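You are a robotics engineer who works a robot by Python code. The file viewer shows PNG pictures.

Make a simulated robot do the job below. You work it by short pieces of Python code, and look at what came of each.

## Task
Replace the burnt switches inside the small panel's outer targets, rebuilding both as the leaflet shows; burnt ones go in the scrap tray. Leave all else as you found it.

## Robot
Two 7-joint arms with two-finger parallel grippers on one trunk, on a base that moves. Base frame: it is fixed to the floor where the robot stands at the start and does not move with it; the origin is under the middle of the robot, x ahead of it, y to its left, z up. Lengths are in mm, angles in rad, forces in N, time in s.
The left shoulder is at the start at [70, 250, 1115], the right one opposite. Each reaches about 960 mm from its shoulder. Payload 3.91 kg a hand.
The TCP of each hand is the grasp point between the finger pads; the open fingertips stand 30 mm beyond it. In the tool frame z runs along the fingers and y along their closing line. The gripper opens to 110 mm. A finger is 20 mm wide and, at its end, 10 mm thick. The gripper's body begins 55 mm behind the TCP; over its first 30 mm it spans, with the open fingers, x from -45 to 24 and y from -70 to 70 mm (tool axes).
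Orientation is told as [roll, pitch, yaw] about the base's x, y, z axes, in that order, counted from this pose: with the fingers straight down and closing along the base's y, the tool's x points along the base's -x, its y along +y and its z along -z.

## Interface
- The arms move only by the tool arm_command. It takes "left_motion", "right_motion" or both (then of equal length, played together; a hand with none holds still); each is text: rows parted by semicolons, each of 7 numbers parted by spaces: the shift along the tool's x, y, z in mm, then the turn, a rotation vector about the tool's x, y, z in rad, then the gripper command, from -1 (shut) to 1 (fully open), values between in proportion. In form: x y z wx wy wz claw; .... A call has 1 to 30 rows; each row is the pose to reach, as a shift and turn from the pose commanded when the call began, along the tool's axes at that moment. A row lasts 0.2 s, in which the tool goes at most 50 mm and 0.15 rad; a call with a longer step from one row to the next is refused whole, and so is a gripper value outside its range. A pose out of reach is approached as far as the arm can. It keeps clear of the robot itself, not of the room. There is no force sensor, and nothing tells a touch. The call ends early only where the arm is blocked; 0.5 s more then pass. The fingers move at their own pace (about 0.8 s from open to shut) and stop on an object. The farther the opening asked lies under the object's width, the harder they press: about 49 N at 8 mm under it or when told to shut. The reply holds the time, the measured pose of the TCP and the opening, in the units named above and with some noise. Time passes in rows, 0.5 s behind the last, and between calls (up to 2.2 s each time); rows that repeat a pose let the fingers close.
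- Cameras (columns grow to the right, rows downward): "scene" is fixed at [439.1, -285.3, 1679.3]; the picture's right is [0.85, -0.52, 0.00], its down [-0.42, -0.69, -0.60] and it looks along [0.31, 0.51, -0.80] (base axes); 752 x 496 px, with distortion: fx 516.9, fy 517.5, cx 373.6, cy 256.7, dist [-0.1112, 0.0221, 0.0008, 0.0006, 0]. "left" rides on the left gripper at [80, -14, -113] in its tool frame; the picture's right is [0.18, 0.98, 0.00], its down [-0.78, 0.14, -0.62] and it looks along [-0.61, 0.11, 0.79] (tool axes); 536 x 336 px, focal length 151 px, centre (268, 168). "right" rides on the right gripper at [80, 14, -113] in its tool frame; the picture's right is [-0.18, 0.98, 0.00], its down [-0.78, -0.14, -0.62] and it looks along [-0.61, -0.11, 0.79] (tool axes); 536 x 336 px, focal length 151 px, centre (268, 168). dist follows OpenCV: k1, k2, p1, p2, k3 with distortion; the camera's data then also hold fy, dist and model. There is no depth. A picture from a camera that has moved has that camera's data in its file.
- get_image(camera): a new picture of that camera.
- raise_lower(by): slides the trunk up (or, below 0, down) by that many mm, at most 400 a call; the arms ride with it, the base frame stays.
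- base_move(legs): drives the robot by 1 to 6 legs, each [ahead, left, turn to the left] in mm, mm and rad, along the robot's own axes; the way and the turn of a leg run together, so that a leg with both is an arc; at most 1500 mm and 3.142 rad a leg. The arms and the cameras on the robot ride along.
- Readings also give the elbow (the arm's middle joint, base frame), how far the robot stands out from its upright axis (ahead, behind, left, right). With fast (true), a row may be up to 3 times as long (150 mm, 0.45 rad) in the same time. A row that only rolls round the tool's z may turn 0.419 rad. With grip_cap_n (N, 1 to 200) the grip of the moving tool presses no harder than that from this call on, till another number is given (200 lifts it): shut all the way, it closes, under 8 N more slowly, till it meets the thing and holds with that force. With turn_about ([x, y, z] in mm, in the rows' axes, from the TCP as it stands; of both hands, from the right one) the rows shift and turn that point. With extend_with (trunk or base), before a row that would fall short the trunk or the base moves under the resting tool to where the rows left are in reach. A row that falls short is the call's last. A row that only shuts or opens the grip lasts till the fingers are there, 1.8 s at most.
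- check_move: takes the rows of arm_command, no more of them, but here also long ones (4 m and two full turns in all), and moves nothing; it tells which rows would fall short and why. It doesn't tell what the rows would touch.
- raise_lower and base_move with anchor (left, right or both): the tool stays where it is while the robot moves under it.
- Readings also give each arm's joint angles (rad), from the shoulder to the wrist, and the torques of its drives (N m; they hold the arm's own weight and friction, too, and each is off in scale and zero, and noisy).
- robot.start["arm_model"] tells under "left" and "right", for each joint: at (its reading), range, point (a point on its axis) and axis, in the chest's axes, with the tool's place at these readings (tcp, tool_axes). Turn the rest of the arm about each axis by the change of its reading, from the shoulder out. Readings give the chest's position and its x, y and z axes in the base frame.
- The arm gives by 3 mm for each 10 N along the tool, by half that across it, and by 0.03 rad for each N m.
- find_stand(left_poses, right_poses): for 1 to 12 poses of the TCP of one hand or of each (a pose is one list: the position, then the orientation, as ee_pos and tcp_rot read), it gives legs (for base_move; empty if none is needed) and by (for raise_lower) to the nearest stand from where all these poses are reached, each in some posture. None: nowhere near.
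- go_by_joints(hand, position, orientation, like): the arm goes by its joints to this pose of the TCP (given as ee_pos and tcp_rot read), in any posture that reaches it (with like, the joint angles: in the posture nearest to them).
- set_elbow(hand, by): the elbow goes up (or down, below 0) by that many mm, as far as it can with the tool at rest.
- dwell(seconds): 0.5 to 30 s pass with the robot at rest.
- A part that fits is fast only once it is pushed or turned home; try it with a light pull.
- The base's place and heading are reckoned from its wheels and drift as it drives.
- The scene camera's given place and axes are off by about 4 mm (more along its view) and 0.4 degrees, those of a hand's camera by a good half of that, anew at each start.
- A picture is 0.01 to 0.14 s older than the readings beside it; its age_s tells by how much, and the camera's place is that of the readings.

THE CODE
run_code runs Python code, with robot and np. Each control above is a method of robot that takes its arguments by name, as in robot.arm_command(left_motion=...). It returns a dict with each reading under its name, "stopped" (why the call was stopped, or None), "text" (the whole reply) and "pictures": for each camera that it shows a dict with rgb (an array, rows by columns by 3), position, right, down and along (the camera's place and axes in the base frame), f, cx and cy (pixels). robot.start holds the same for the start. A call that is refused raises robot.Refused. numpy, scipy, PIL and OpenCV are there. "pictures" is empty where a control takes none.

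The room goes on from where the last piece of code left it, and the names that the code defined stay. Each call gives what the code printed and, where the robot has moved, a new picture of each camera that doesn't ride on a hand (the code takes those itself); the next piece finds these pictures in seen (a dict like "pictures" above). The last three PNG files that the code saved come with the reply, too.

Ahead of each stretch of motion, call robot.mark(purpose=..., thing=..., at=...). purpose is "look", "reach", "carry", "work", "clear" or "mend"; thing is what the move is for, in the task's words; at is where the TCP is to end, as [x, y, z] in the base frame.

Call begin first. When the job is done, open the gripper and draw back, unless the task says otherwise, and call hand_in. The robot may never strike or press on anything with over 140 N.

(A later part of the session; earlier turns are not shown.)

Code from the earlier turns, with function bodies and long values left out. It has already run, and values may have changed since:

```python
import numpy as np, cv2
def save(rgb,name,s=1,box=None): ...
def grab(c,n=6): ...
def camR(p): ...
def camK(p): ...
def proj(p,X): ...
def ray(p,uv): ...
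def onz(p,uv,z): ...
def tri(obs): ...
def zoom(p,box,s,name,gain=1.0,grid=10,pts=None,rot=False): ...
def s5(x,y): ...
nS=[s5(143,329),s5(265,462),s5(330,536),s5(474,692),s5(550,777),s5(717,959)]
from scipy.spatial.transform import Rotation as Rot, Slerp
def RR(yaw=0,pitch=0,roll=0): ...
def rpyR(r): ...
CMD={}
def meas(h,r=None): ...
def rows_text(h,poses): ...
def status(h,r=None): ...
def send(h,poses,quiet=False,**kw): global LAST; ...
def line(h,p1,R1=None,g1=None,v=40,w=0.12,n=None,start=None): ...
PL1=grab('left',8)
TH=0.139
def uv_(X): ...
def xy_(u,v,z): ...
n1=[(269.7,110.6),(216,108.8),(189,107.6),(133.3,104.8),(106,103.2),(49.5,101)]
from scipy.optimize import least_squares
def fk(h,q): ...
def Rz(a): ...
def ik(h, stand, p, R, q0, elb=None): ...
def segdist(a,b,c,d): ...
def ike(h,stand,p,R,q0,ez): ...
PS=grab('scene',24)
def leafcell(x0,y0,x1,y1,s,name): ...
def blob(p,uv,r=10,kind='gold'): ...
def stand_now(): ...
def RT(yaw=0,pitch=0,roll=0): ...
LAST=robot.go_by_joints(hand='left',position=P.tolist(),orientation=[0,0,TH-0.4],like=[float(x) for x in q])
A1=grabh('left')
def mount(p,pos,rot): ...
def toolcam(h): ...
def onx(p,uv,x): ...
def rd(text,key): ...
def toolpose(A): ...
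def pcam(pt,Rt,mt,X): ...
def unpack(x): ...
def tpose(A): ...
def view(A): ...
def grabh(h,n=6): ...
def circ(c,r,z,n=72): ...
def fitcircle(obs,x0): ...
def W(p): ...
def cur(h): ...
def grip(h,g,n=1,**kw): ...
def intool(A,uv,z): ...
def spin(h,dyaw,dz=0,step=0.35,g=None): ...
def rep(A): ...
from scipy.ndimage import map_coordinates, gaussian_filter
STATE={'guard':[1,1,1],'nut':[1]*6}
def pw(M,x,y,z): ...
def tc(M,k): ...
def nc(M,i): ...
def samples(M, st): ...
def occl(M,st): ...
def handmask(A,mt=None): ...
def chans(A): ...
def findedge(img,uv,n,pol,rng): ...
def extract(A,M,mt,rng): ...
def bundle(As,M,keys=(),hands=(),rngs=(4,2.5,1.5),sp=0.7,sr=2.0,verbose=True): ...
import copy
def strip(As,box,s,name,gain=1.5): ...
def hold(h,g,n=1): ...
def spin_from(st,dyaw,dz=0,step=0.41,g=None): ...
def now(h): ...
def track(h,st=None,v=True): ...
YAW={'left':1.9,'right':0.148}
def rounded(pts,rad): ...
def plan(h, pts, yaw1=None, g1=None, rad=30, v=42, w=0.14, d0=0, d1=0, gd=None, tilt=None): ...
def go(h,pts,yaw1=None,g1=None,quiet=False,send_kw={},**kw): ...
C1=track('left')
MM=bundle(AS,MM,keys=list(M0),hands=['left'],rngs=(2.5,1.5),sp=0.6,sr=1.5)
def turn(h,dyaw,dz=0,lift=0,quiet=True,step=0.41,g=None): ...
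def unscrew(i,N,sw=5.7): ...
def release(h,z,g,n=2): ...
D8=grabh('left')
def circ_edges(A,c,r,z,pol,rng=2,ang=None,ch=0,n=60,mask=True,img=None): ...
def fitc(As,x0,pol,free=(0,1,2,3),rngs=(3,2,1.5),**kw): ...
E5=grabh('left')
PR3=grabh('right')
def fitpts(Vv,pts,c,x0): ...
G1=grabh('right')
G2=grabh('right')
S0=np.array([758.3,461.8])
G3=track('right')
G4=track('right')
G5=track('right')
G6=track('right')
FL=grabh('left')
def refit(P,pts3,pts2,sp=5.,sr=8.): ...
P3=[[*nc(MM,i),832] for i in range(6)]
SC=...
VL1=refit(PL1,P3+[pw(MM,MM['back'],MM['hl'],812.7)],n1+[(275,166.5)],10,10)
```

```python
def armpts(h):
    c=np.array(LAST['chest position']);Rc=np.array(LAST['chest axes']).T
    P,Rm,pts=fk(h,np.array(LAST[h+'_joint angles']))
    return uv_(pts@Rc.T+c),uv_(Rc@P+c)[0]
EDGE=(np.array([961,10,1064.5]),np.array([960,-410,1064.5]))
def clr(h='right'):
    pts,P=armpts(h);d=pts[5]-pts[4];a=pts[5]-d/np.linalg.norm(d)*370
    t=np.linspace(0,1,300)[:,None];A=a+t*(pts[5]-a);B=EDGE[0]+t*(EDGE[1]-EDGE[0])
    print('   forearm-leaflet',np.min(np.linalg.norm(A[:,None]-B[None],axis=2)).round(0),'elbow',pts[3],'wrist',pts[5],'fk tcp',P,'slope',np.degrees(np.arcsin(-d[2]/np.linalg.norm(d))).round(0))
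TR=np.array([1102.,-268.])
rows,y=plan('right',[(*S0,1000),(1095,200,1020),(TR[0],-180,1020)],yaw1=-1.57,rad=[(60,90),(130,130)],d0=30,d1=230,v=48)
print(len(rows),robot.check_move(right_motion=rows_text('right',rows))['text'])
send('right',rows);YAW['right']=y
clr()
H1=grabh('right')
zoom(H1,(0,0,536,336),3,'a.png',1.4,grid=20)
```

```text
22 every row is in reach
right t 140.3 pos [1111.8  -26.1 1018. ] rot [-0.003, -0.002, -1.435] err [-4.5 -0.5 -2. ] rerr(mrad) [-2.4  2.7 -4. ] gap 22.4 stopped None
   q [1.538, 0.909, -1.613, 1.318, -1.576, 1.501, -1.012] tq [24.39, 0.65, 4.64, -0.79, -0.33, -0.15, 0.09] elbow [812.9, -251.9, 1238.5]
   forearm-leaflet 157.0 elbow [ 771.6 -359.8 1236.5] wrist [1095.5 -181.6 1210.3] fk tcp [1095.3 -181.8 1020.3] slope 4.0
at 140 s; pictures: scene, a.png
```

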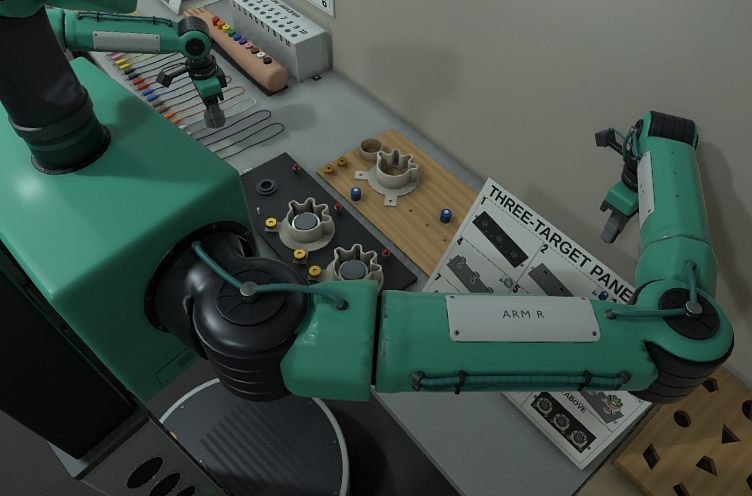

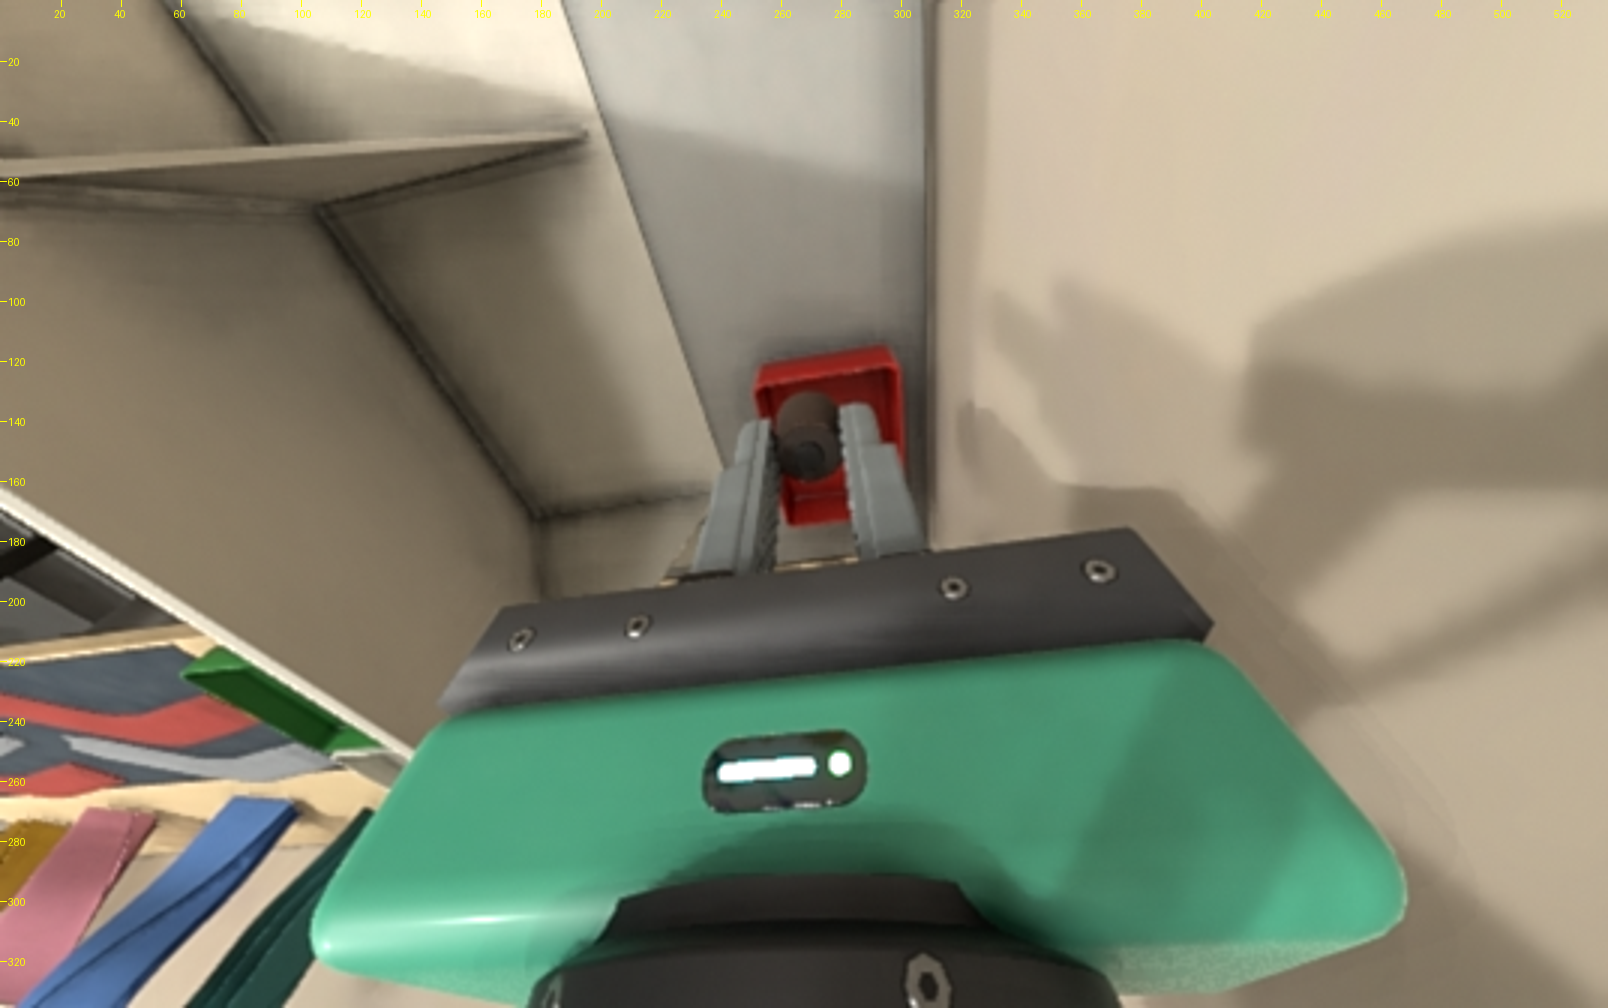

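```python
Vv=view(H1);print(tpose(H1)[0])
for z in (830,838,845): print(z,onz(Vv,[(251,128.5),(298,120.5),(262,174),(281,173)],z))
print('bottom',onz(Vv,[(253,122),(295,115)],802),'wall',onz(Vv,[(308,60),(308.5,150)],802))
print('tri',tri([(Vv,(251,128.5)),(view(C1),(73,274))]),tri([(Vv,(298,120.5)),(VL1,(67,225.5))]))
# leaflet top edge seen here
print('edge',onz(Vv,[(0,164),(135,251)],1064.5))
ST=stand_now();qR=np.array(LAST['right_joint angles'])
def clrq(pts):
    d=pts[5]-pts[4];a=pts[5]-d/np.linalg.norm(d)*370
    t=np.linspace(0,1,200)[:,None];A=a+t*(pts[5]-a);B=EDGE[0]+t*(EDGE[1]-EDGE[0])
    return np.min(np.linalg.norm(A[:,None]-B[None],axis=2)).round(0)
np.set_printoptions(precision=2)
for z in (1020,950,880,860):
    for ez in (1150,1200,1250,1300,1380):
        q,e,pts=ike('right',ST,(1102,-265,z),RR(-1.57),qR,ez);print(z,ez,q,round(e,1),pts[3].round(0),clrq(pts))
np.set_printoptions(precision=1)
```

```text
[1098.2 -180.6 1017.6]
830 [[1052.2 -222.2  830. ]
 [1148.9 -223.   830. ]
 [1049.  -347.   830. ]
 [1097.5 -352.6  830. ]]
838 [[1053.8 -219.   838. ]
 [1147.9 -219.8  838. ]
 [1050.7 -340.5  838. ]
 [1097.8 -345.8  838. ]]
845 [[1055.2 -216.2  845. ]
 [1147.  -217.   845. ]
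 [1052.1 -334.7  845. ]
 [1098.1 -340.   845. ]]
bottom [[1054.8 -219.6  802. ]
 [1146.9 -221.1  802. ]] wall [[1176.5 -129.2  802. ]
 [1173.4 -314.5  802. ]]
tri (array([1053.4, -220. ,  835.2]), [array([ 0.1, -0. ]), array([-0.1,  0. ])]) (array([1146.1, -218.8,  843.1]), [array([-0.6,  0.6]), array([0.6, 0.1])])
edge [[ 966.4 -123.  1064.5]
 [ 963.6 -223.9 1064.5]]
1020 1150 [ 1.14  0.91 -0.92  1.21 -1.93  1.75 -1.24] 0.0 [ 750. -366. 1150.] 116.0
1020 1200 [ 1.35  0.97 -1.31  1.21 -1.71  1.61 -1.2 ] 0.0 [ 750. -380. 1200.] 140.0
1020 1250 [ 1.6   0.98 -1.72  1.21 -1.51  1.46 -1.2 ] 0.0 [ 752. -381. 1250.] 161.0
1020 1300 [ 1.82  0.93 -2.12  1.21 -1.3   1.31 -1.22] 0.0 [ 758. -370. 1300.] 179.0
1020 1380 [ 2.02  0.81 -2.55  1.21 -1.01  1.14 -1.3 ] 0.0 [ 770. -339. 1356.] 193.0
950 1150 [ 1.15  0.93 -1.14  1.17 -1.84  1.56 -1.23] 0.0 [ 747. -370. 1150.] 77.0
950 1200 [ 1.38  0.96 -1.54  1.17 -1.62  1.41 -1.21] 0.0 [ 754. -376. 1200.] 99.0
950 1250 [ 1.61  0.94 -1.96  1.17 -1.41  1.26 -1.22] 0.0 [ 764. -369. 1250.] 117.0
950 1300 [ 1.82  0.85 -2.36  1.17 -1.15  1.1  -1.27] 0.0 [ 778. -347. 1300.] 133.0
950 1380 [ 1.89  0.79 -2.55  1.17 -1.    1.03 -1.32] 0.0 [ 786. -330. 1323.] 139.0
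880 1150 [ 1.18  0.91 -1.37  1.09 -1.73  1.36 -1.24] 0.0 [ 754. -362. 1150.] 36.0
880 1200 [ 1.41  0.91 -1.8   1.09 -1.49  1.21 -1.24] 0.0 [ 768. -360. 1200.] 58.0
880 1250 [ 1.63  0.84 -2.24  1.09 -1.22  1.04 -1.28] 0.0 [ 787. -341. 1250.] 78.0
880 1300 [ 1.75  0.75 -2.55  1.09 -0.96  0.92 -1.35] 0.0 [ 803. -315. 1284.] 91.0
880 1380 [ 1.75  0.75 -2.55  1.09 -0.96  0.92 -1.35] 0.1 [ 803. -315. 1284.] 91.0
860 1150 [ 1.19  0.89 -1.45  1.06 -1.7   1.3  -1.25] 0.0 [ 758. -358. 1150.] 25.0
860 1200 [ 1.42  0.88 -1.89  1.06 -1.44  1.15 -1.25] 0.0 [ 775. -352. 1200.] 48.0
860 1250 [ 1.63  0.8  -2.34  1.06 -1.13  0.98 -1.31] 0.0 [ 796. -328. 1250.] 69.0
860 1300 [ 1.7   0.73 -2.55  1.06 -0.94  0.9  -1.37] 0.0 [ 808. -309. 1271.] 78.0
860 1380 [ 1.7   0.73 -2.55  1.06 -0.94  0.9  -1.37] 0.1 [ 808. -309. 1271.] 78.0
at 140 s; pictures: none, as the robot has not moved
```

```python
LAST=robot.set_elbow(hand='right',by=105);status('right');clr()
TR=np.array([1104.,-265.])
go('right',[(*TR,975),(*TR,930)],rad=40)
clr()
H2=grabh('right');rep(H2)
zoom(H2,(100,0,436,220),4,'a.png',1.4,grid=20)
```

```text
right t 141.8 pos [1112.3  -26.8 1018. ] rot [-0.001, 0.001, -1.431] err [-4.  -1.2 -2. ] rerr(mrad) [0.9 1.1 0. ] gap 22.4 stopped None
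   q [1.96, 0.791, -2.349, 1.323, -1.159, 1.178, -1.079] tq [24.62, -2.79, 3.82, -3.71, -0.32, -0.15, 0.08] elbow [814.6, -215.0, 1343.2]
   forearm-leaflet 188.0 elbow [ 781.  -329.8 1342.7] wrist [1094.5 -183.1 1210.2] fk tcp [1095.2 -182.5 1020.2] slope 22.0
right t 143.4 pos [1128.3 -111.4  926.5] rot [-0.001, 0.003, -1.431] err [-1.8 -1.9 -3.5] rerr(mrad) [2.8 1.4 0. ] gap 22.4 stopped None
   q [1.684, 0.902, -2.149, 1.164, -1.292, 1.152, -1.241] tq [24.77, -0.5, 3.42, -2.56, -0.28, -0.27, 0.06] elbow [811.0, -247.3, 1265.1]
   forearm-leaflet 108.0 elbow [ 771.6 -361.2 1262.6] wrist [1100.2 -268.6 1118.4] fk tcp [1100.6 -267.6  928.4] slope 24.0
   tool [1102.1 -266.8  926.8] dev [-1.9 -1.8 -3.2] rdev [ 2.2  1.7 -0.5]
at 143 s; pictures: scene, a.png
```

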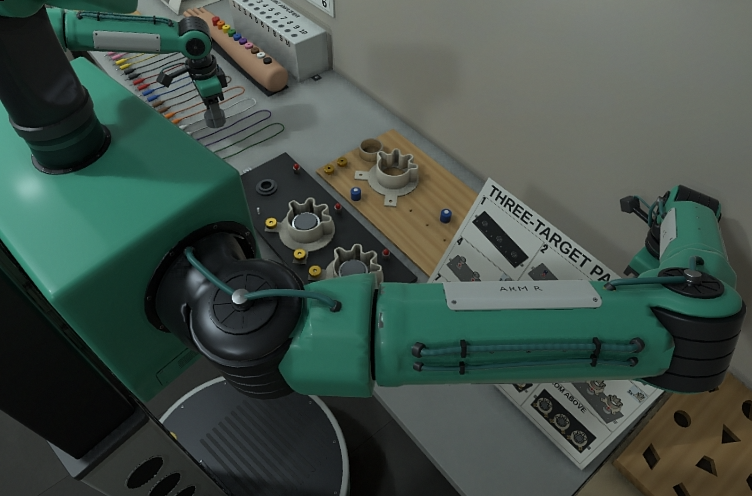

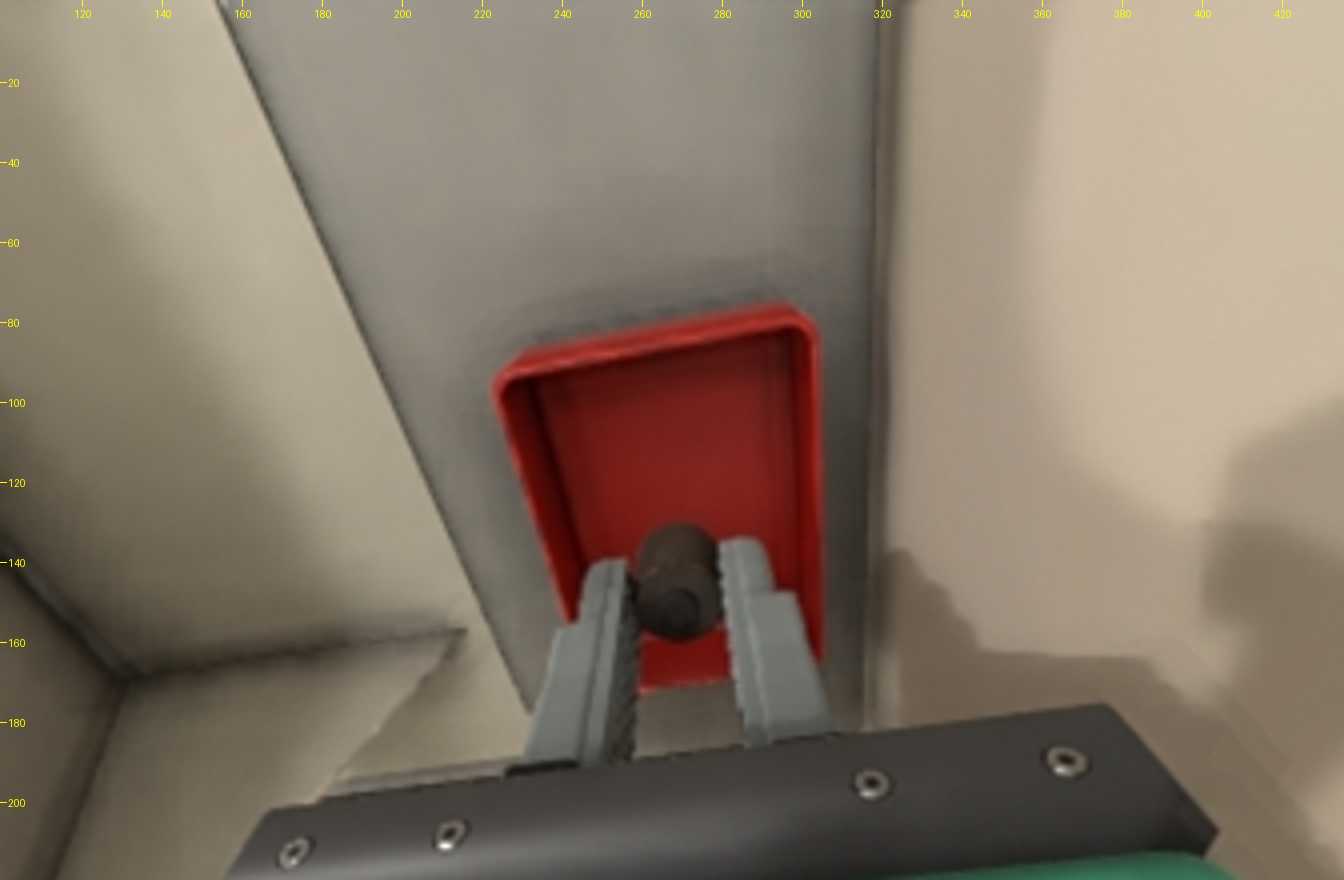

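```python
LAST=robot.set_elbow(hand='right',by=42);clr()
go('right',[(1106,-255,868)],v=22)
clr()
H3=grabh('right');rep(H3)
zoom(H3,(100,0,436,220),4,'a.png',1.4,grid=20)
```

```text
forearm-leaflet 120.0 elbow [ 786.4 -336.6 1303. ] wrist [1100.2 -268.5 1118.1] fk tcp [1100.6 -267.5  928.1] slope 31.0
right t 145.7 pos [1127.2  -99.2  869.2] rot [0.001, 0.001, -1.435] err [-3.5  0.1  1.2] rerr(mrad) [ 1.1 -0.9 -4. ] gap 22.4 stopped None
   q [1.621, 0.822, -2.255, 1.1, -1.203, 1.018, -1.262] tq [25.43, 0.22, 2.92, -3.17, -0.31, -0.27, 0.06] elbow [829.6, -224.0, 1247.5]
   forearm-leaflet 73.0 elbow [ 789.9 -335.3 1248.5] wrist [1099.7 -255.4 1061.4] fk tcp [1099.9 -254.2  871.4] slope 31.0
   tool [1103.  -254.4  868.4] dev [-3.   0.6  0.4] rdev [ 2.1 -0.2 -2.6]
at 146 s; pictures: scene, a.png
```

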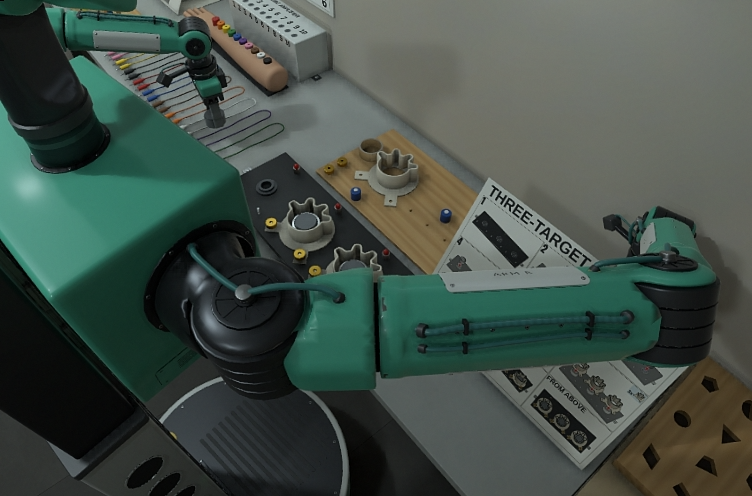

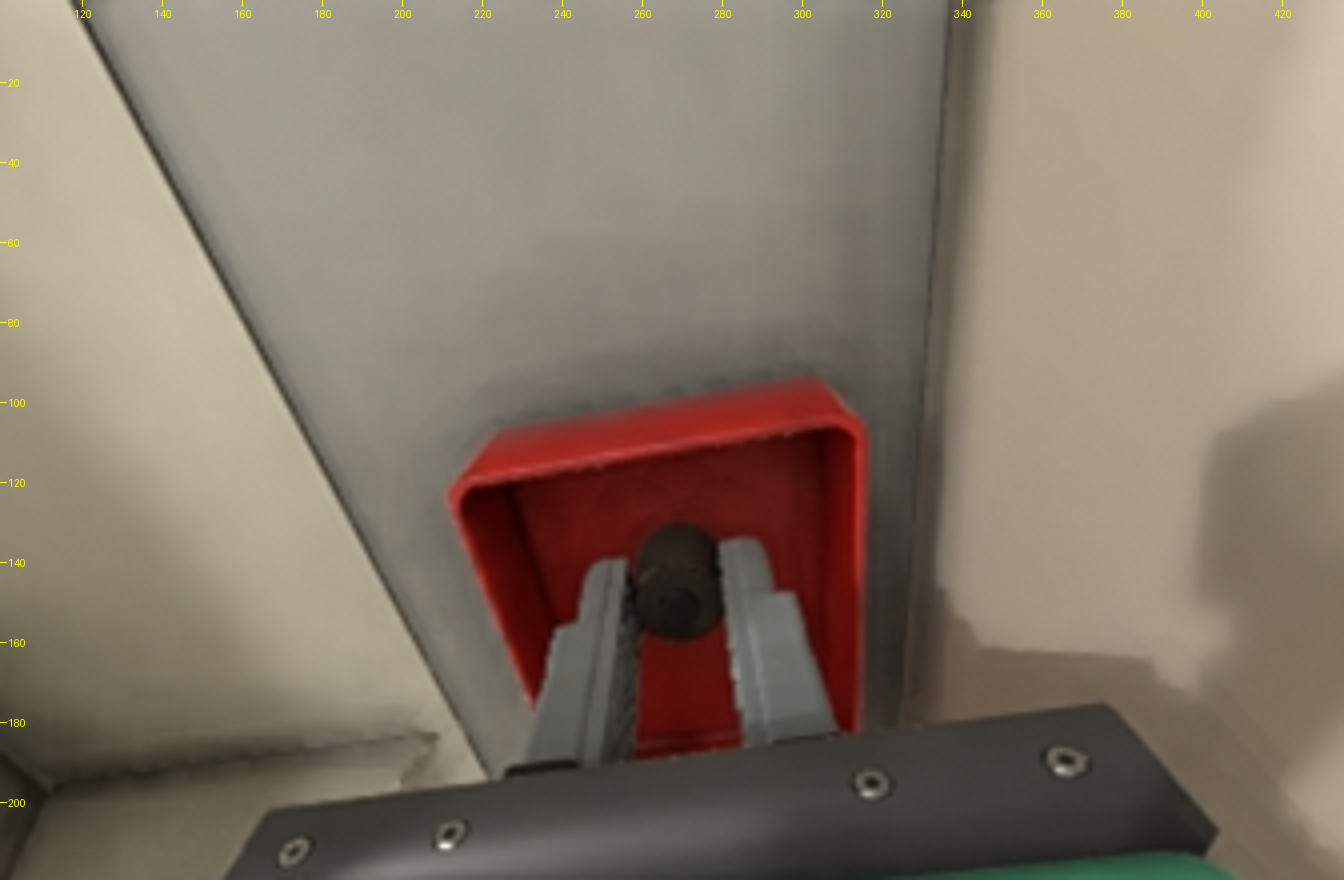

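```python
go('right',[(1106,-255,856)],v=10,quiet=True);clr()
grip('right',38)
H4=grabh('right')
robot.mark(purpose='clear',thing='burnt switch of the left target',at=W([1102,-255,1010]).tolist())
# the spare switches, from earlier pictures
print(tri([(view(C1),(189.3,171.7)),(view(G1),(188.3,176)),(view(PR3),(292.3,128.3))]))
print(tri([(view(D8),(73,127)),(view(G1),(121.7,203)),(view(PR3),(243,158))]))
zoom(H4,(100,0,436,220),4,'a.png',1.4,grid=20)
```

```text
forearm-leaflet 60.0 elbow [ 789.2 -337.7 1231.8] wrist [1100.4 -257.6 1047.2] fk tcp [1100.9 -256.7  857.2] slope 31.0
right t 147.0 pos [1129.   -98.7  855.5] rot [0.0, 0.001, -1.435] err [-1.7  0.6 -0.5] rerr(mrad) [ 1.   0.1 -4. ] gap 38.4 stopped None
   q [1.553, 0.826, -2.173, 1.07, -1.253, 1.03, -1.26] tq [24.98, 0.43, 2.94, -2.97, -0.28, -0.23, 0.06] elbow [825.9, -223.2, 1233.9]
(array([902.5, 306.8, 832.3]), [array([-0.5,  0.8]), array([ 0.3, -0.8]), array([0.1, 0.3])])
(array([1015.2,  127. ,  832.6]), [array([-1.7, -1.3]), array([ 0.7, -0.1]), array([-0. ,  0.3])])
at 147 s; pictures: scene, a.png
```

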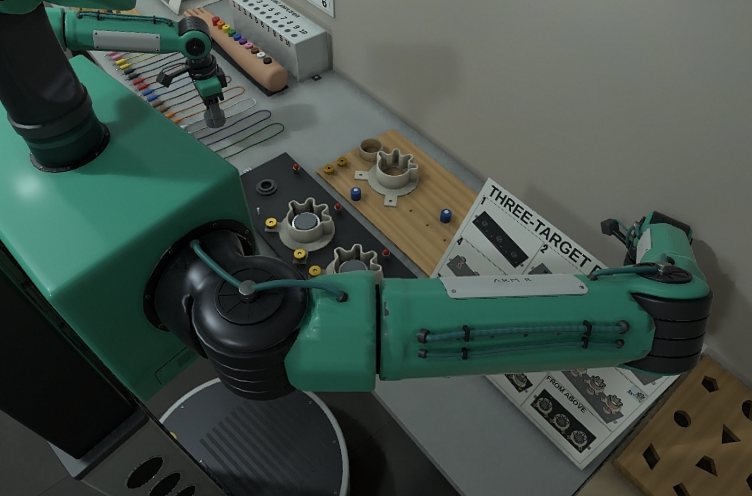

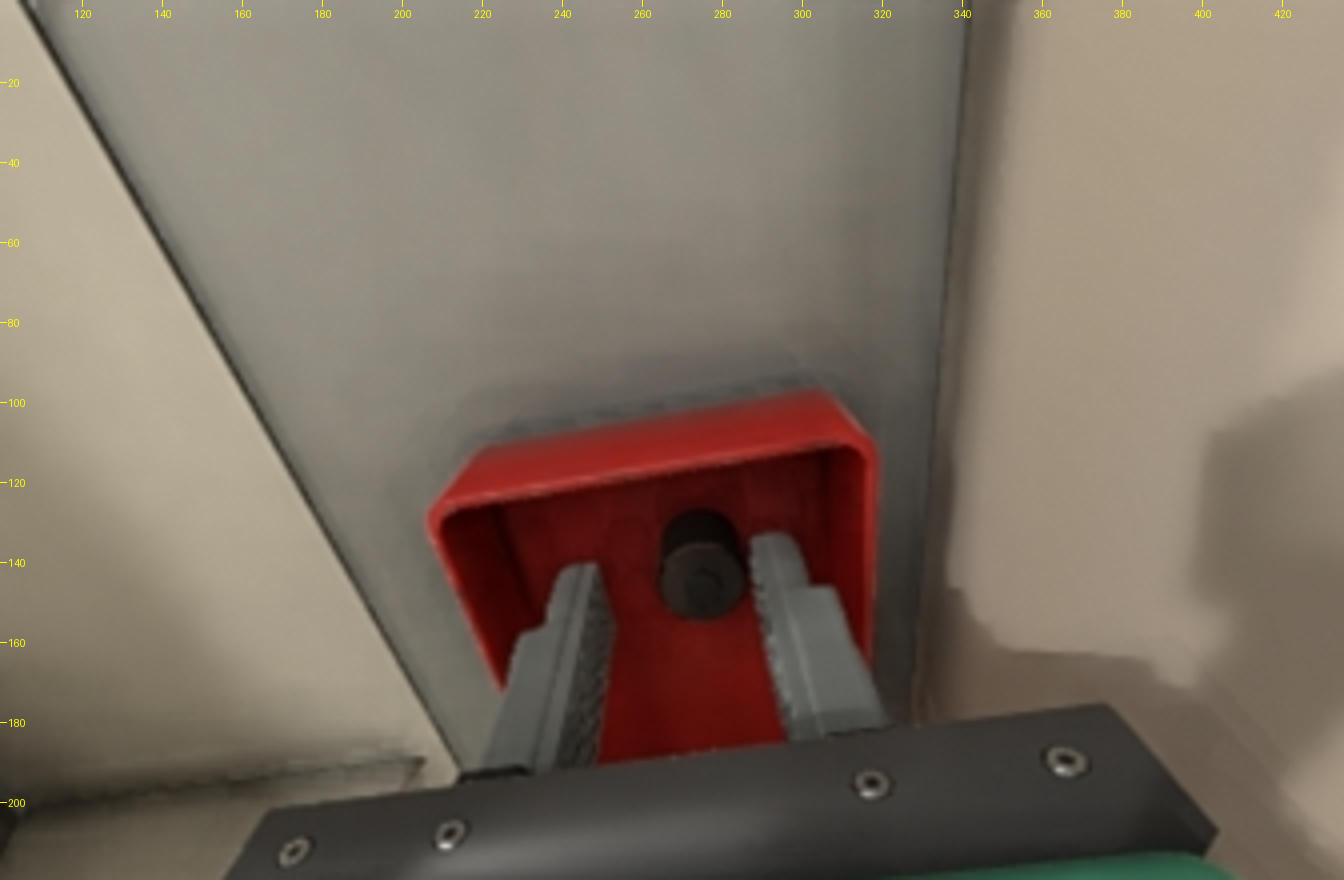

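```python
SW1=np.array([902.5,306.8])
robot.mark(purpose='reach',thing='new switch',at=W([*SW1,851]).tolist())
rows,y=plan('right',[(1104,-255,1020),(1085,170,1020),(*SW1,970),(*SW1,888)],yaw1=0.3,rad=[(70,70),(110,90),(60,45)],d0=380,d1=40,v=48,w=0.145)
print(len(rows))
send('right',rows);YAW['right']=y;clr()
I1=track('right')
zoom(I1,(200,70,340,190),8,'b.png',1.3)
```

```text
25
right t 153.0 pos [847.2 430.3 888.1] rot [0.004, 0.004, 0.435] err [-4.1  1.4  0.1] rerr(mrad) [ 1.9  5.3 -4. ] gap 38.4 stopped None
   q [1.566, 0.014, -2.026, 1.407, -1.494, 1.119, -1.915] tq [26.49, 0.52, 4.14, -1.42, -0.22, -0.11, -0.02] elbow [856.5, 91.4, 1238.5]
   forearm-leaflet 163.0 elbow [ 861.7  -24.5 1241.1] wrist [ 897.   308.1 1081.5] fk tcp [896.4 308.4 891.5] slope 26.0
n 164 mad 0.12 tool [898.1 309.7 887.9] dev [-4.4  2.9 -0.1] rdev [5.1 6.3 0.5] dp [-0.9  0.3  0.5] sd [0.2 0.3 0.3]
at 153 s; pictures: scene, b.png
```

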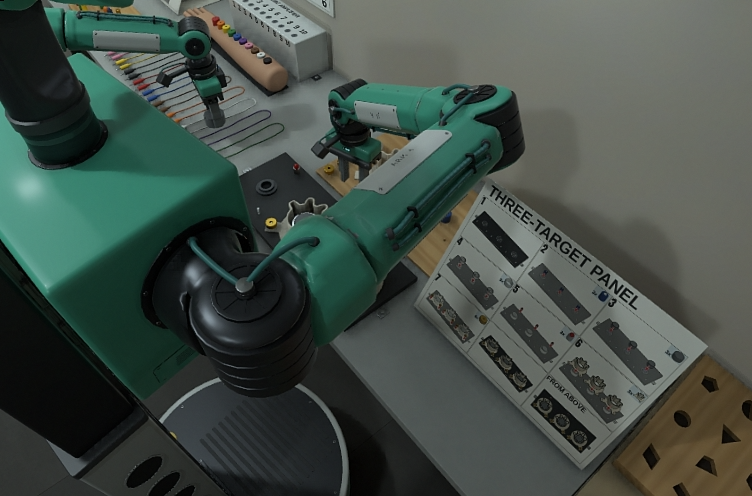

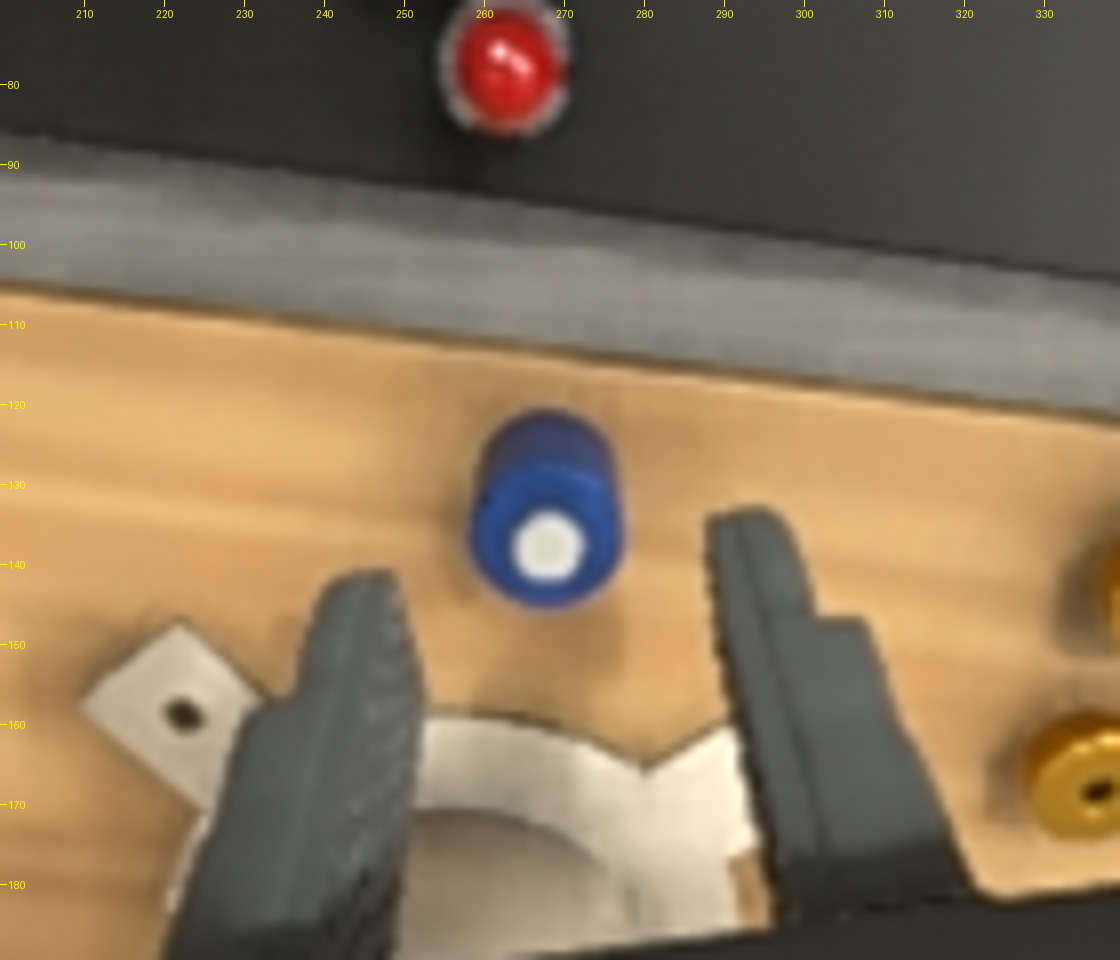

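```python
def blueimg(A): return gaussian_filter(A['rgb'][...,2]-A['rgb'][...,0],.5)
def whiteimg(A): return gaussian_filter(A['rgb'][...,0],.5)
x,m,Es=fitc([I1],[*SW1,833,5],-1,free=(0,1,3),img=whiteimg(I1),n=24,rngs=(2,1.5,1));print(x,m)
print(tri([(view(I1),(268,137.7)),(view(C1),(189.3,171.7)),(view(G1),(188.3,176))]))
print(onz(view(I1),[(268,120.5)],808.5),onz(view(I1),[(268,145.4),(258.3,136.5),(277.6,136.5)],830.3))
SW1=x[:2].copy()
dev=tpose(I1)[0]-cur('right')
go('right',[(SW1[0]+2.5,SW1[1]-1.5,868),(SW1[0]+2.5,SW1[1]-1.5,851)],v=18,rad=8)
I2=track('right')
print(onz(view(I2),[blob(I2,(269,151),14,'blue')],828))
strip([G3,I2],(235,110,305,180),9,'a.png',1.4)
```

```text
[901.7 308.7 833.    5.2] 0.13917450183233315
(array([901.4, 308.5, 834.2]), [array([-0.1,  0.5]), array([-0.7,  0.7]), array([ 0.6, -0.5])])
[[889.6 307.3 808.5]] [[913.1 310.  830.3]
 [902.4 296.9 830.3]
 [899.8 320.  830.3]]
right t 154.0 pos [849.5 429.6 850.8] rot [0.002, 0.006, 0.435] err [-3.4  0.1 -0.2] rerr(mrad) [-0.7  6.3 -4. ] gap 38.4 stopped None
   q [1.504, -0.003, -2.054, 1.353, -1.529, 1.082, -1.93] tq [26.36, 0.34, 3.61, -0.83, -0.31, -0.34, 0.06] elbow [852.7, 99.6, 1213.4]
n 136 mad 0.13 tool [899.8 308.3 850.1] dev [-4.4  1.1 -0.9] rdev [2.3 6.1 0. ] dp [-1.1  0.2  0.3] sd [0.1 0.2 0.3]
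[[898.3 308.2 828. ]]
at 154 s; pictures: scene, a.png
```

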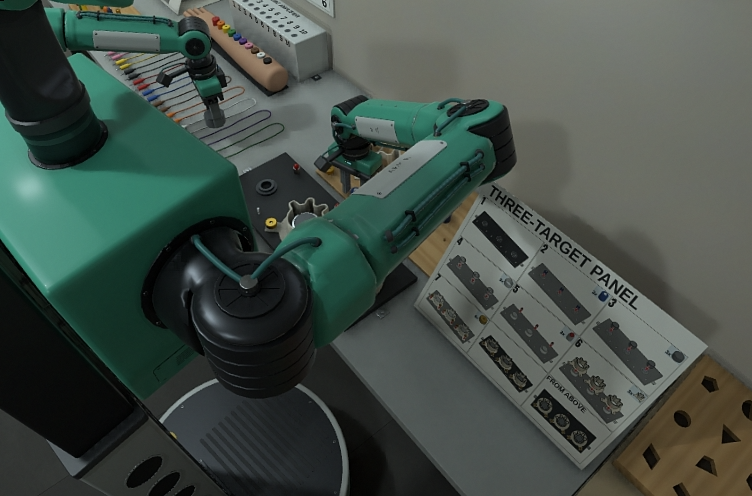

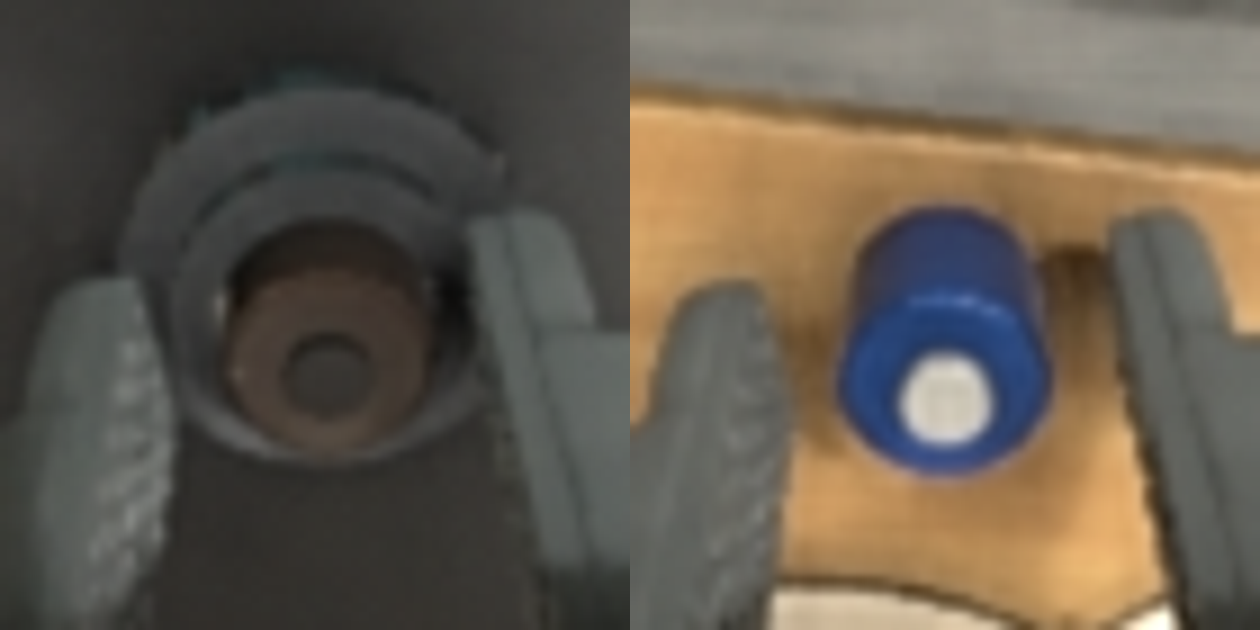

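```python
grip('right',0)
I3=track('right')
def fitcyl(A,img,x0,free,rngs=(2.5,1.5,1),pol=-1,n=48,excl=None):
    # silhouette of an upright cylinder: x=(u,v,ztop,zbot,r)
    x0=np.array(x0,float);Vv=view(A);o=Vv['position'];free=list(free);a=np.linspace(0,2*np.pi,n,endpoint=False)
    for rng in rngs:
        d=np.c_[np.cos(a),np.sin(a)];top=((o[:2]-x0[:2]-d*x0[4])*d).sum(1)<0
        keep=np.ones(n,bool) if excl is None else excl(d)
        Et=circ_edges(A,x0[:2],x0[4],x0[2],pol,rng,np.degrees(a[top&keep]),mask=False,img=img)
        Eb=circ_edges(A,x0[:2],x0[4],x0[3],pol,rng,np.degrees(a[~top&keep]),mask=False,img=img)
        def f(y):
            x=x0.copy();x[free]=y
            return np.concatenate([np.linalg.norm(onz(Vv,E,z)[:,:2]-x[:2],axis=1)-x[4] for E,z in((Et,x[2]),(Eb,x[3])) if len(E)])
        s=least_squares(f,x0[free],loss='cauchy',f_scale=0.3*rng);x0[free]=s.x
    return x0,np.median(np.abs(s.fun)),np.r_[Et,Eb]
def totool(A,X): p,R=tpose(A);return (np.array(X,float)-p)@R
np.set_printoptions(precision=2)
for A in (I1,I2,I3):
    x,m,E=fitcyl(A,blueimg(A),[*SW1,830.5,808.5,12],(0,1,2,4));print(x,m,totool(A,[x[0],x[1],808.5]))
    x2,m,Es=fitc([A],[*SW1,833.5,5],-1,free=(0,1,3),img=whiteimg(A),n=24,rngs=(2,1.5,1),mask=False);print('  plunger',x2,totool(A,x2[:3]))
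np.set_printoptions(precision=1)
zoom(I3,(235,110,305,180),10,'a.png',1.3,pts=E)
```

```text
right t 154.5 pos [849.8 431.6 851. ] rot [0.002, 0.006, 0.435] err [-3.1  2.1  0. ] rerr(mrad) [-0.7  6.3 -4. ] gap 22.4 stopped None
   q [1.504, -0.003, -2.053, 1.351, -1.525, 1.086, -1.932] tq [25.92, -0.35, 3.6, -1.11, -0.28, -0.17, 0.04] elbow [852.7, 99.6, 1213.4]
n 136 mad 0.12 tool [900.1 308.7 851. ] dev [-4.1  1.4 -0. ] rdev [ 1.2  7.7 -0.1] dp [-1.2 -0.6  0.4] sd [0.1 0.3 0.3]
[901.44 308.61 831.08 808.5   11.4 ] 0.07382936109376015 [-3.18 -2.58 79.36]
  plunger [901.45 308.69 833.5    5.17] [-3.13 -2.33 54.37]
[901.77 308.5  831.26 808.5   11.44] 0.059807935572774085 [-2.13 -0.62 41.63]
  plunger [902.07 308.5  833.5    5.17] [-2.31 -0.6  16.63]
[900.8  308.53 834.56 808.5   10.37] 0.0844473503849148 [-0.93 -0.52 42.48]
  plunger [902.07 308.61 833.5    5.57] [-2.01 -0.72 17.47]
at 155 s; pictures: scene, a.png
```

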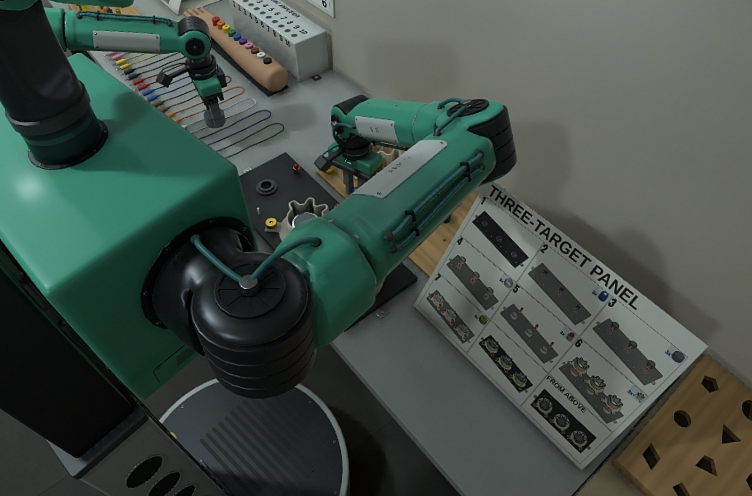

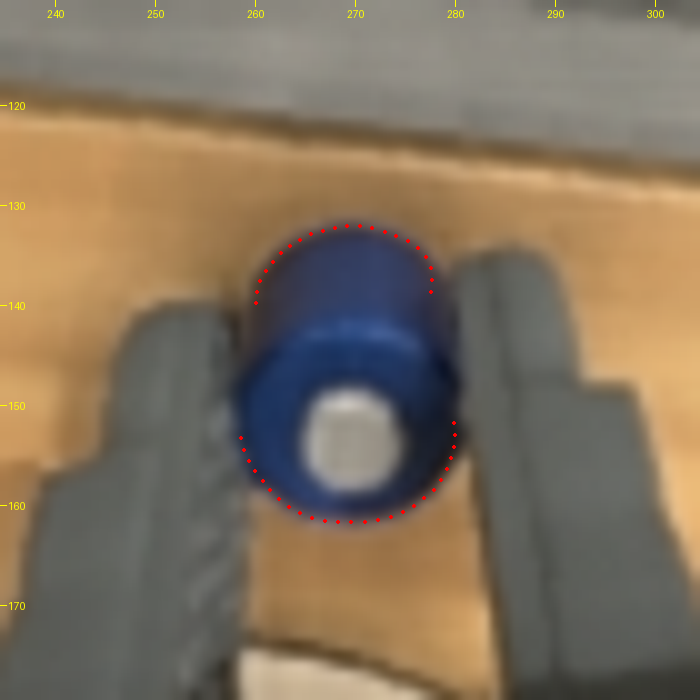

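```python
INH=np.array([-2.0,-0.4,42.3])
robot.mark(purpose='carry',thing='new switch, left target',at=W([756.3,461.5,855]).tolist())
c=cur('right')
go('right',[(c[0],c[1],925),(756.5,462,925),(756.5,462,869)],rad=[(35,40),(40,40)])
J1=track('right')
def inhand(A,x): p,R=tpose(A);return p+R@x
def discfit(A,c,ang=range(100,275,5)):
    x,m,Es=fitc([A],[*c,817,25.4],-1,free=(0,1),ang=list(ang),rngs=(2.5,1.5));return x[:2],m,Es[0]
np.set_printoptions(precision=2)
print('foot',inhand(J1,INH))
for A in (G2,G3,G4,G5,G6,J1): print(discfit(A,S0)[:2],tpose(A)[0])
np.set_printoptions(precision=1)
zoom(J1,(235,105,305,175),12,'a.png',1.8,pts=np.r_[discfit(J1,S0)[2],proj(view(J1),circ(S0,12.3,822,24))])
FL=grabh('left');zoom(FL,(60,80,200,180),8,'b.png',1.6)
```

```text
right t 157.0 pos [681.4 564.7 869.1] rot [0.001, 0.001, 0.435] err [-3.8  2.3  0.1] rerr(mrad) [ 0.5  1.3 -4. ] gap 22.3 stopped None
   q [1.421, -0.367, -1.937, 1.227, -1.606, 1.227, -1.663] tq [22.21, -1.02, 4.27, -0.18, -0.19, -0.07, 0.05] elbow [778.0, 225.4, 1185.7]
n 200 mad 0.18 tool [753.7 464.3 868.3] dev [-2.8  2.3 -0.7] rdev [ 2.1  1.6 -4.1] dp [ 0.4 -0.9  0.3] sd [0.1 0.2 0.2]
foot [755.72 464.64 826.01]
(array([758.89, 461.88]), np.float64(0.08577508802136435)) [757.03 458.72 896.55]
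(array([759.04, 461.93]), np.float64(0.0922743066640912)) [758.26 460.74 856.66]
(array([758.98, 461.94]), np.float64(0.13682594094677114)) [758.1  461.76 856.61]
(array([759.02, 461.69]), np.float64(0.1358468173131051)) [758.31 461.97 860.05]
(array([758.83, 461.89]), np.float64(0.06826545396044992)) [756.74 463.58 915.66]
(array([759.14, 461.87]), np.float64(0.08520710358455297)) [753.74 464.34 868.31]
at 157 s; pictures: scene, a.png, b.png
```

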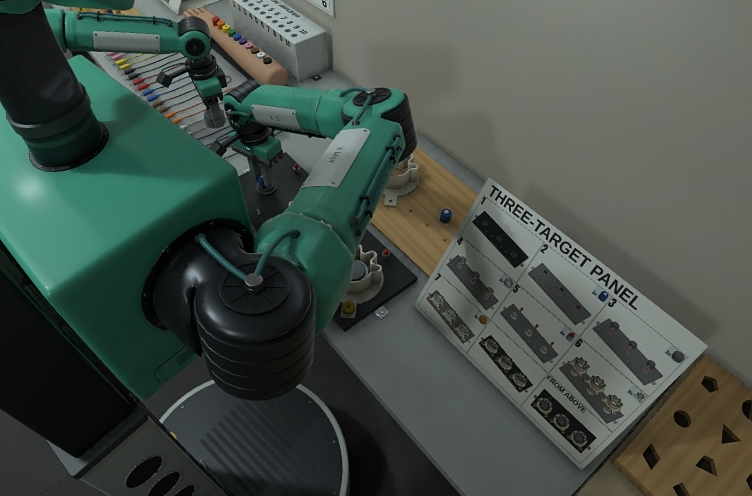

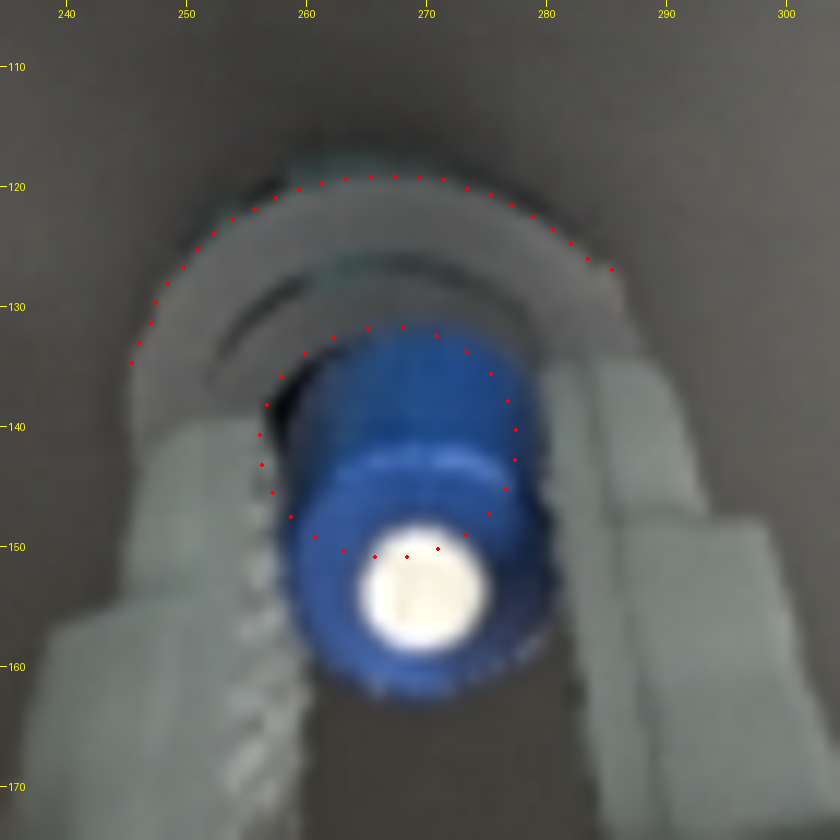

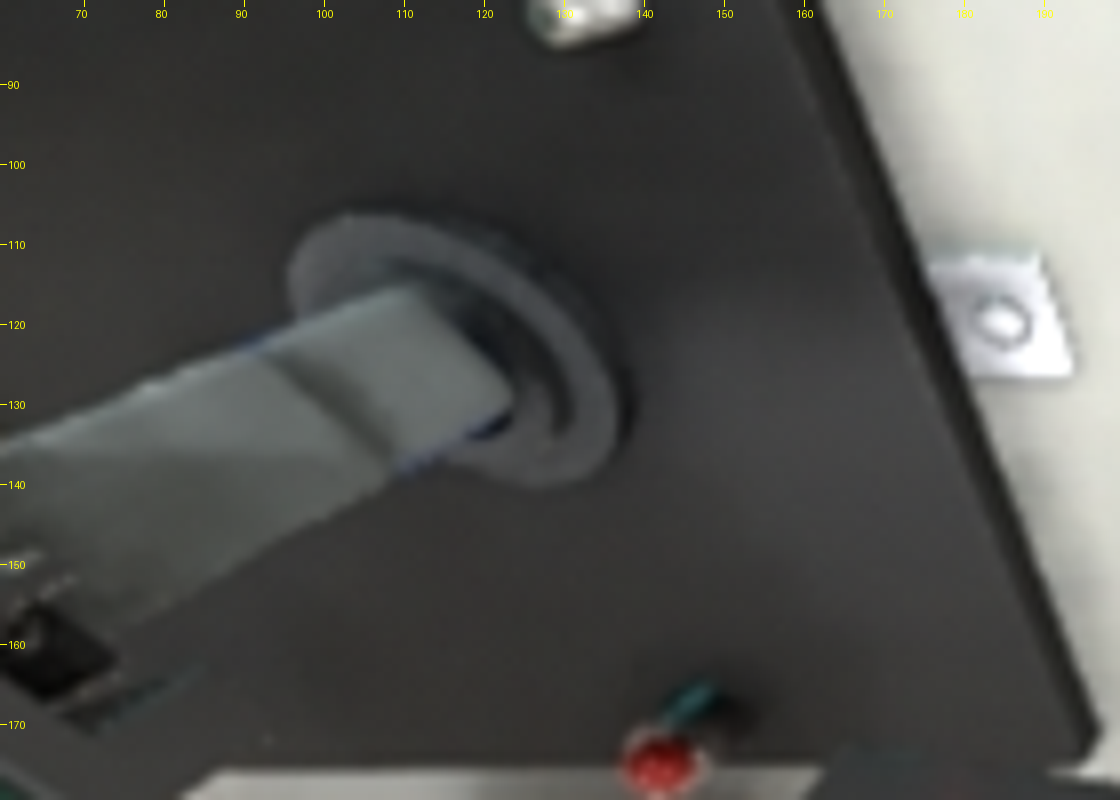

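```python
S0=np.array([758.5,461.85])
def nudge(h,d,z=None,n=2,dyaw=0):
    c=cur(h);p=np.array([c[0]+d[0],c[1]+d[1],c[2] if z is None else z])
    r=send(h,line(h,W(p),Rz(dyaw)@CMD[h]['R'],n=n),quiet=True);YAW[h]+=dyaw
    if r['stopped']: print(r['stopped'])
    return r
nudge('right',(3.0,-3.0),867)
J2=track('right');print('foot',inhand(J2,INH),discfit(J2,S0)[0])
zoom(J2,(235,105,305,175),12,'a.png',1.8,pts=proj(view(J2),circ(S0,12.3,822,24)))
```

```text
n 191 mad 0.22 tool [758.2 461.  867.2] dev [-1.3  2.   0.2] rdev [ 2.   1.3 -4.3] dp [ 0.5 -0.3  1.1] sd [0.1 0.2 0.2]
foot [760.2 461.3 824.9] [758.8 462. ]
at 158 s; pictures: scene, a.png
```

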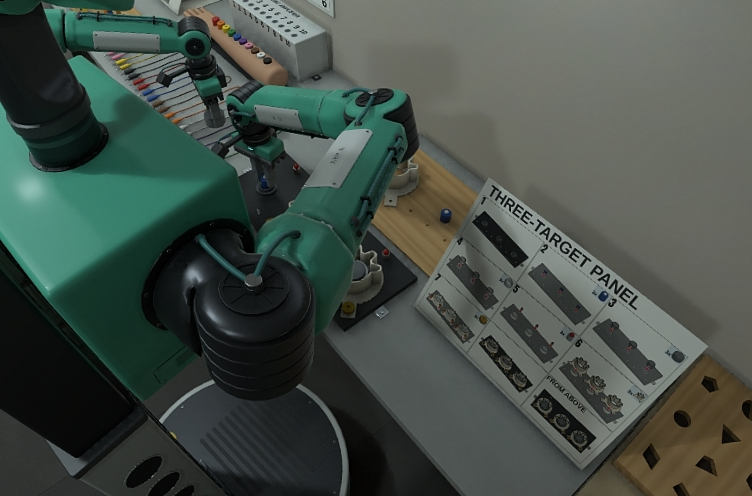

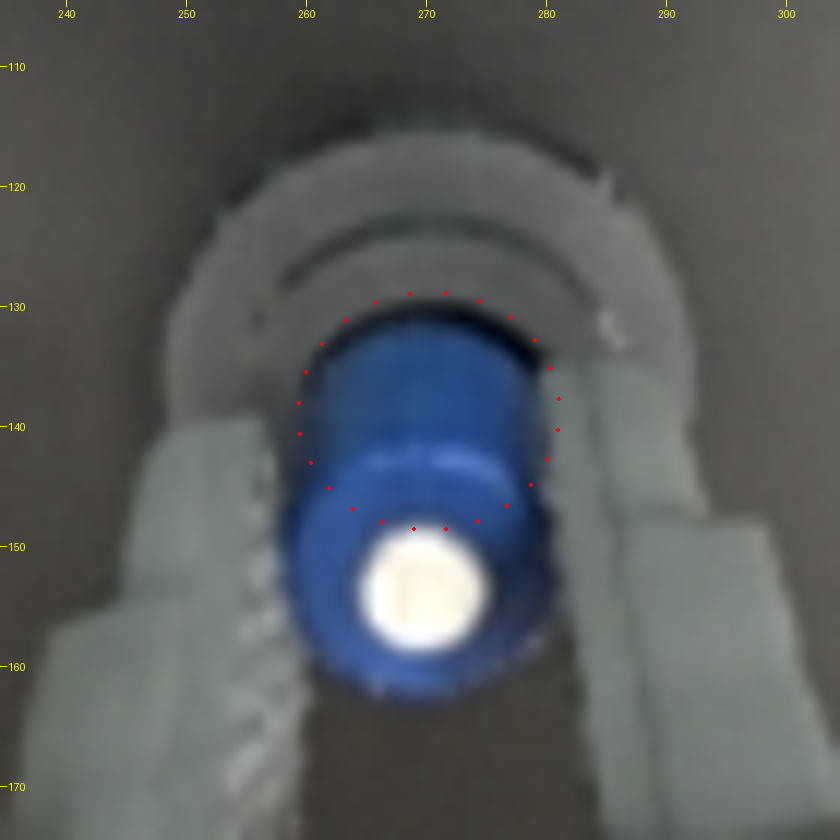

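```python
nudge('right',(-0.9,0.4),865,n=1)
nudge('right',(0,0),859.5,n=3)
J3=track('right');print('foot',inhand(J3,INH),discfit(J3,S0)[0]);status('right')
zoom(J3,(235,105,305,175),12,'a.png',1.8)
```

```text
n 173 mad 0.22 tool [756.8 460.7 860.8] dev [-1.9  1.3  1.3] rdev [ 4.4  1.2 -3.7] dp [ 0.7 -0.2  0.7] sd [0.1 0.1 0.2]
foot [758.8 461.1 818.5] [759.  461.7]
right t 159.3 pos [685.3 560.9 861.2] rot [0.003, -0.001, 0.438] err [-2.3  0.8  1.7] rerr(mrad) [ 3.1  0.4 -1. ] gap 22.3 stopped None
   q [1.408, -0.358, -1.948, 1.225, -1.613, 1.213, -1.67] tq [22.58, -0.71, 3.79, -0.3, -0.42, 0.42, 0.09] elbow [779.8, 222.8, 1181.2]
at 159 s; pictures: scene, a.png
```

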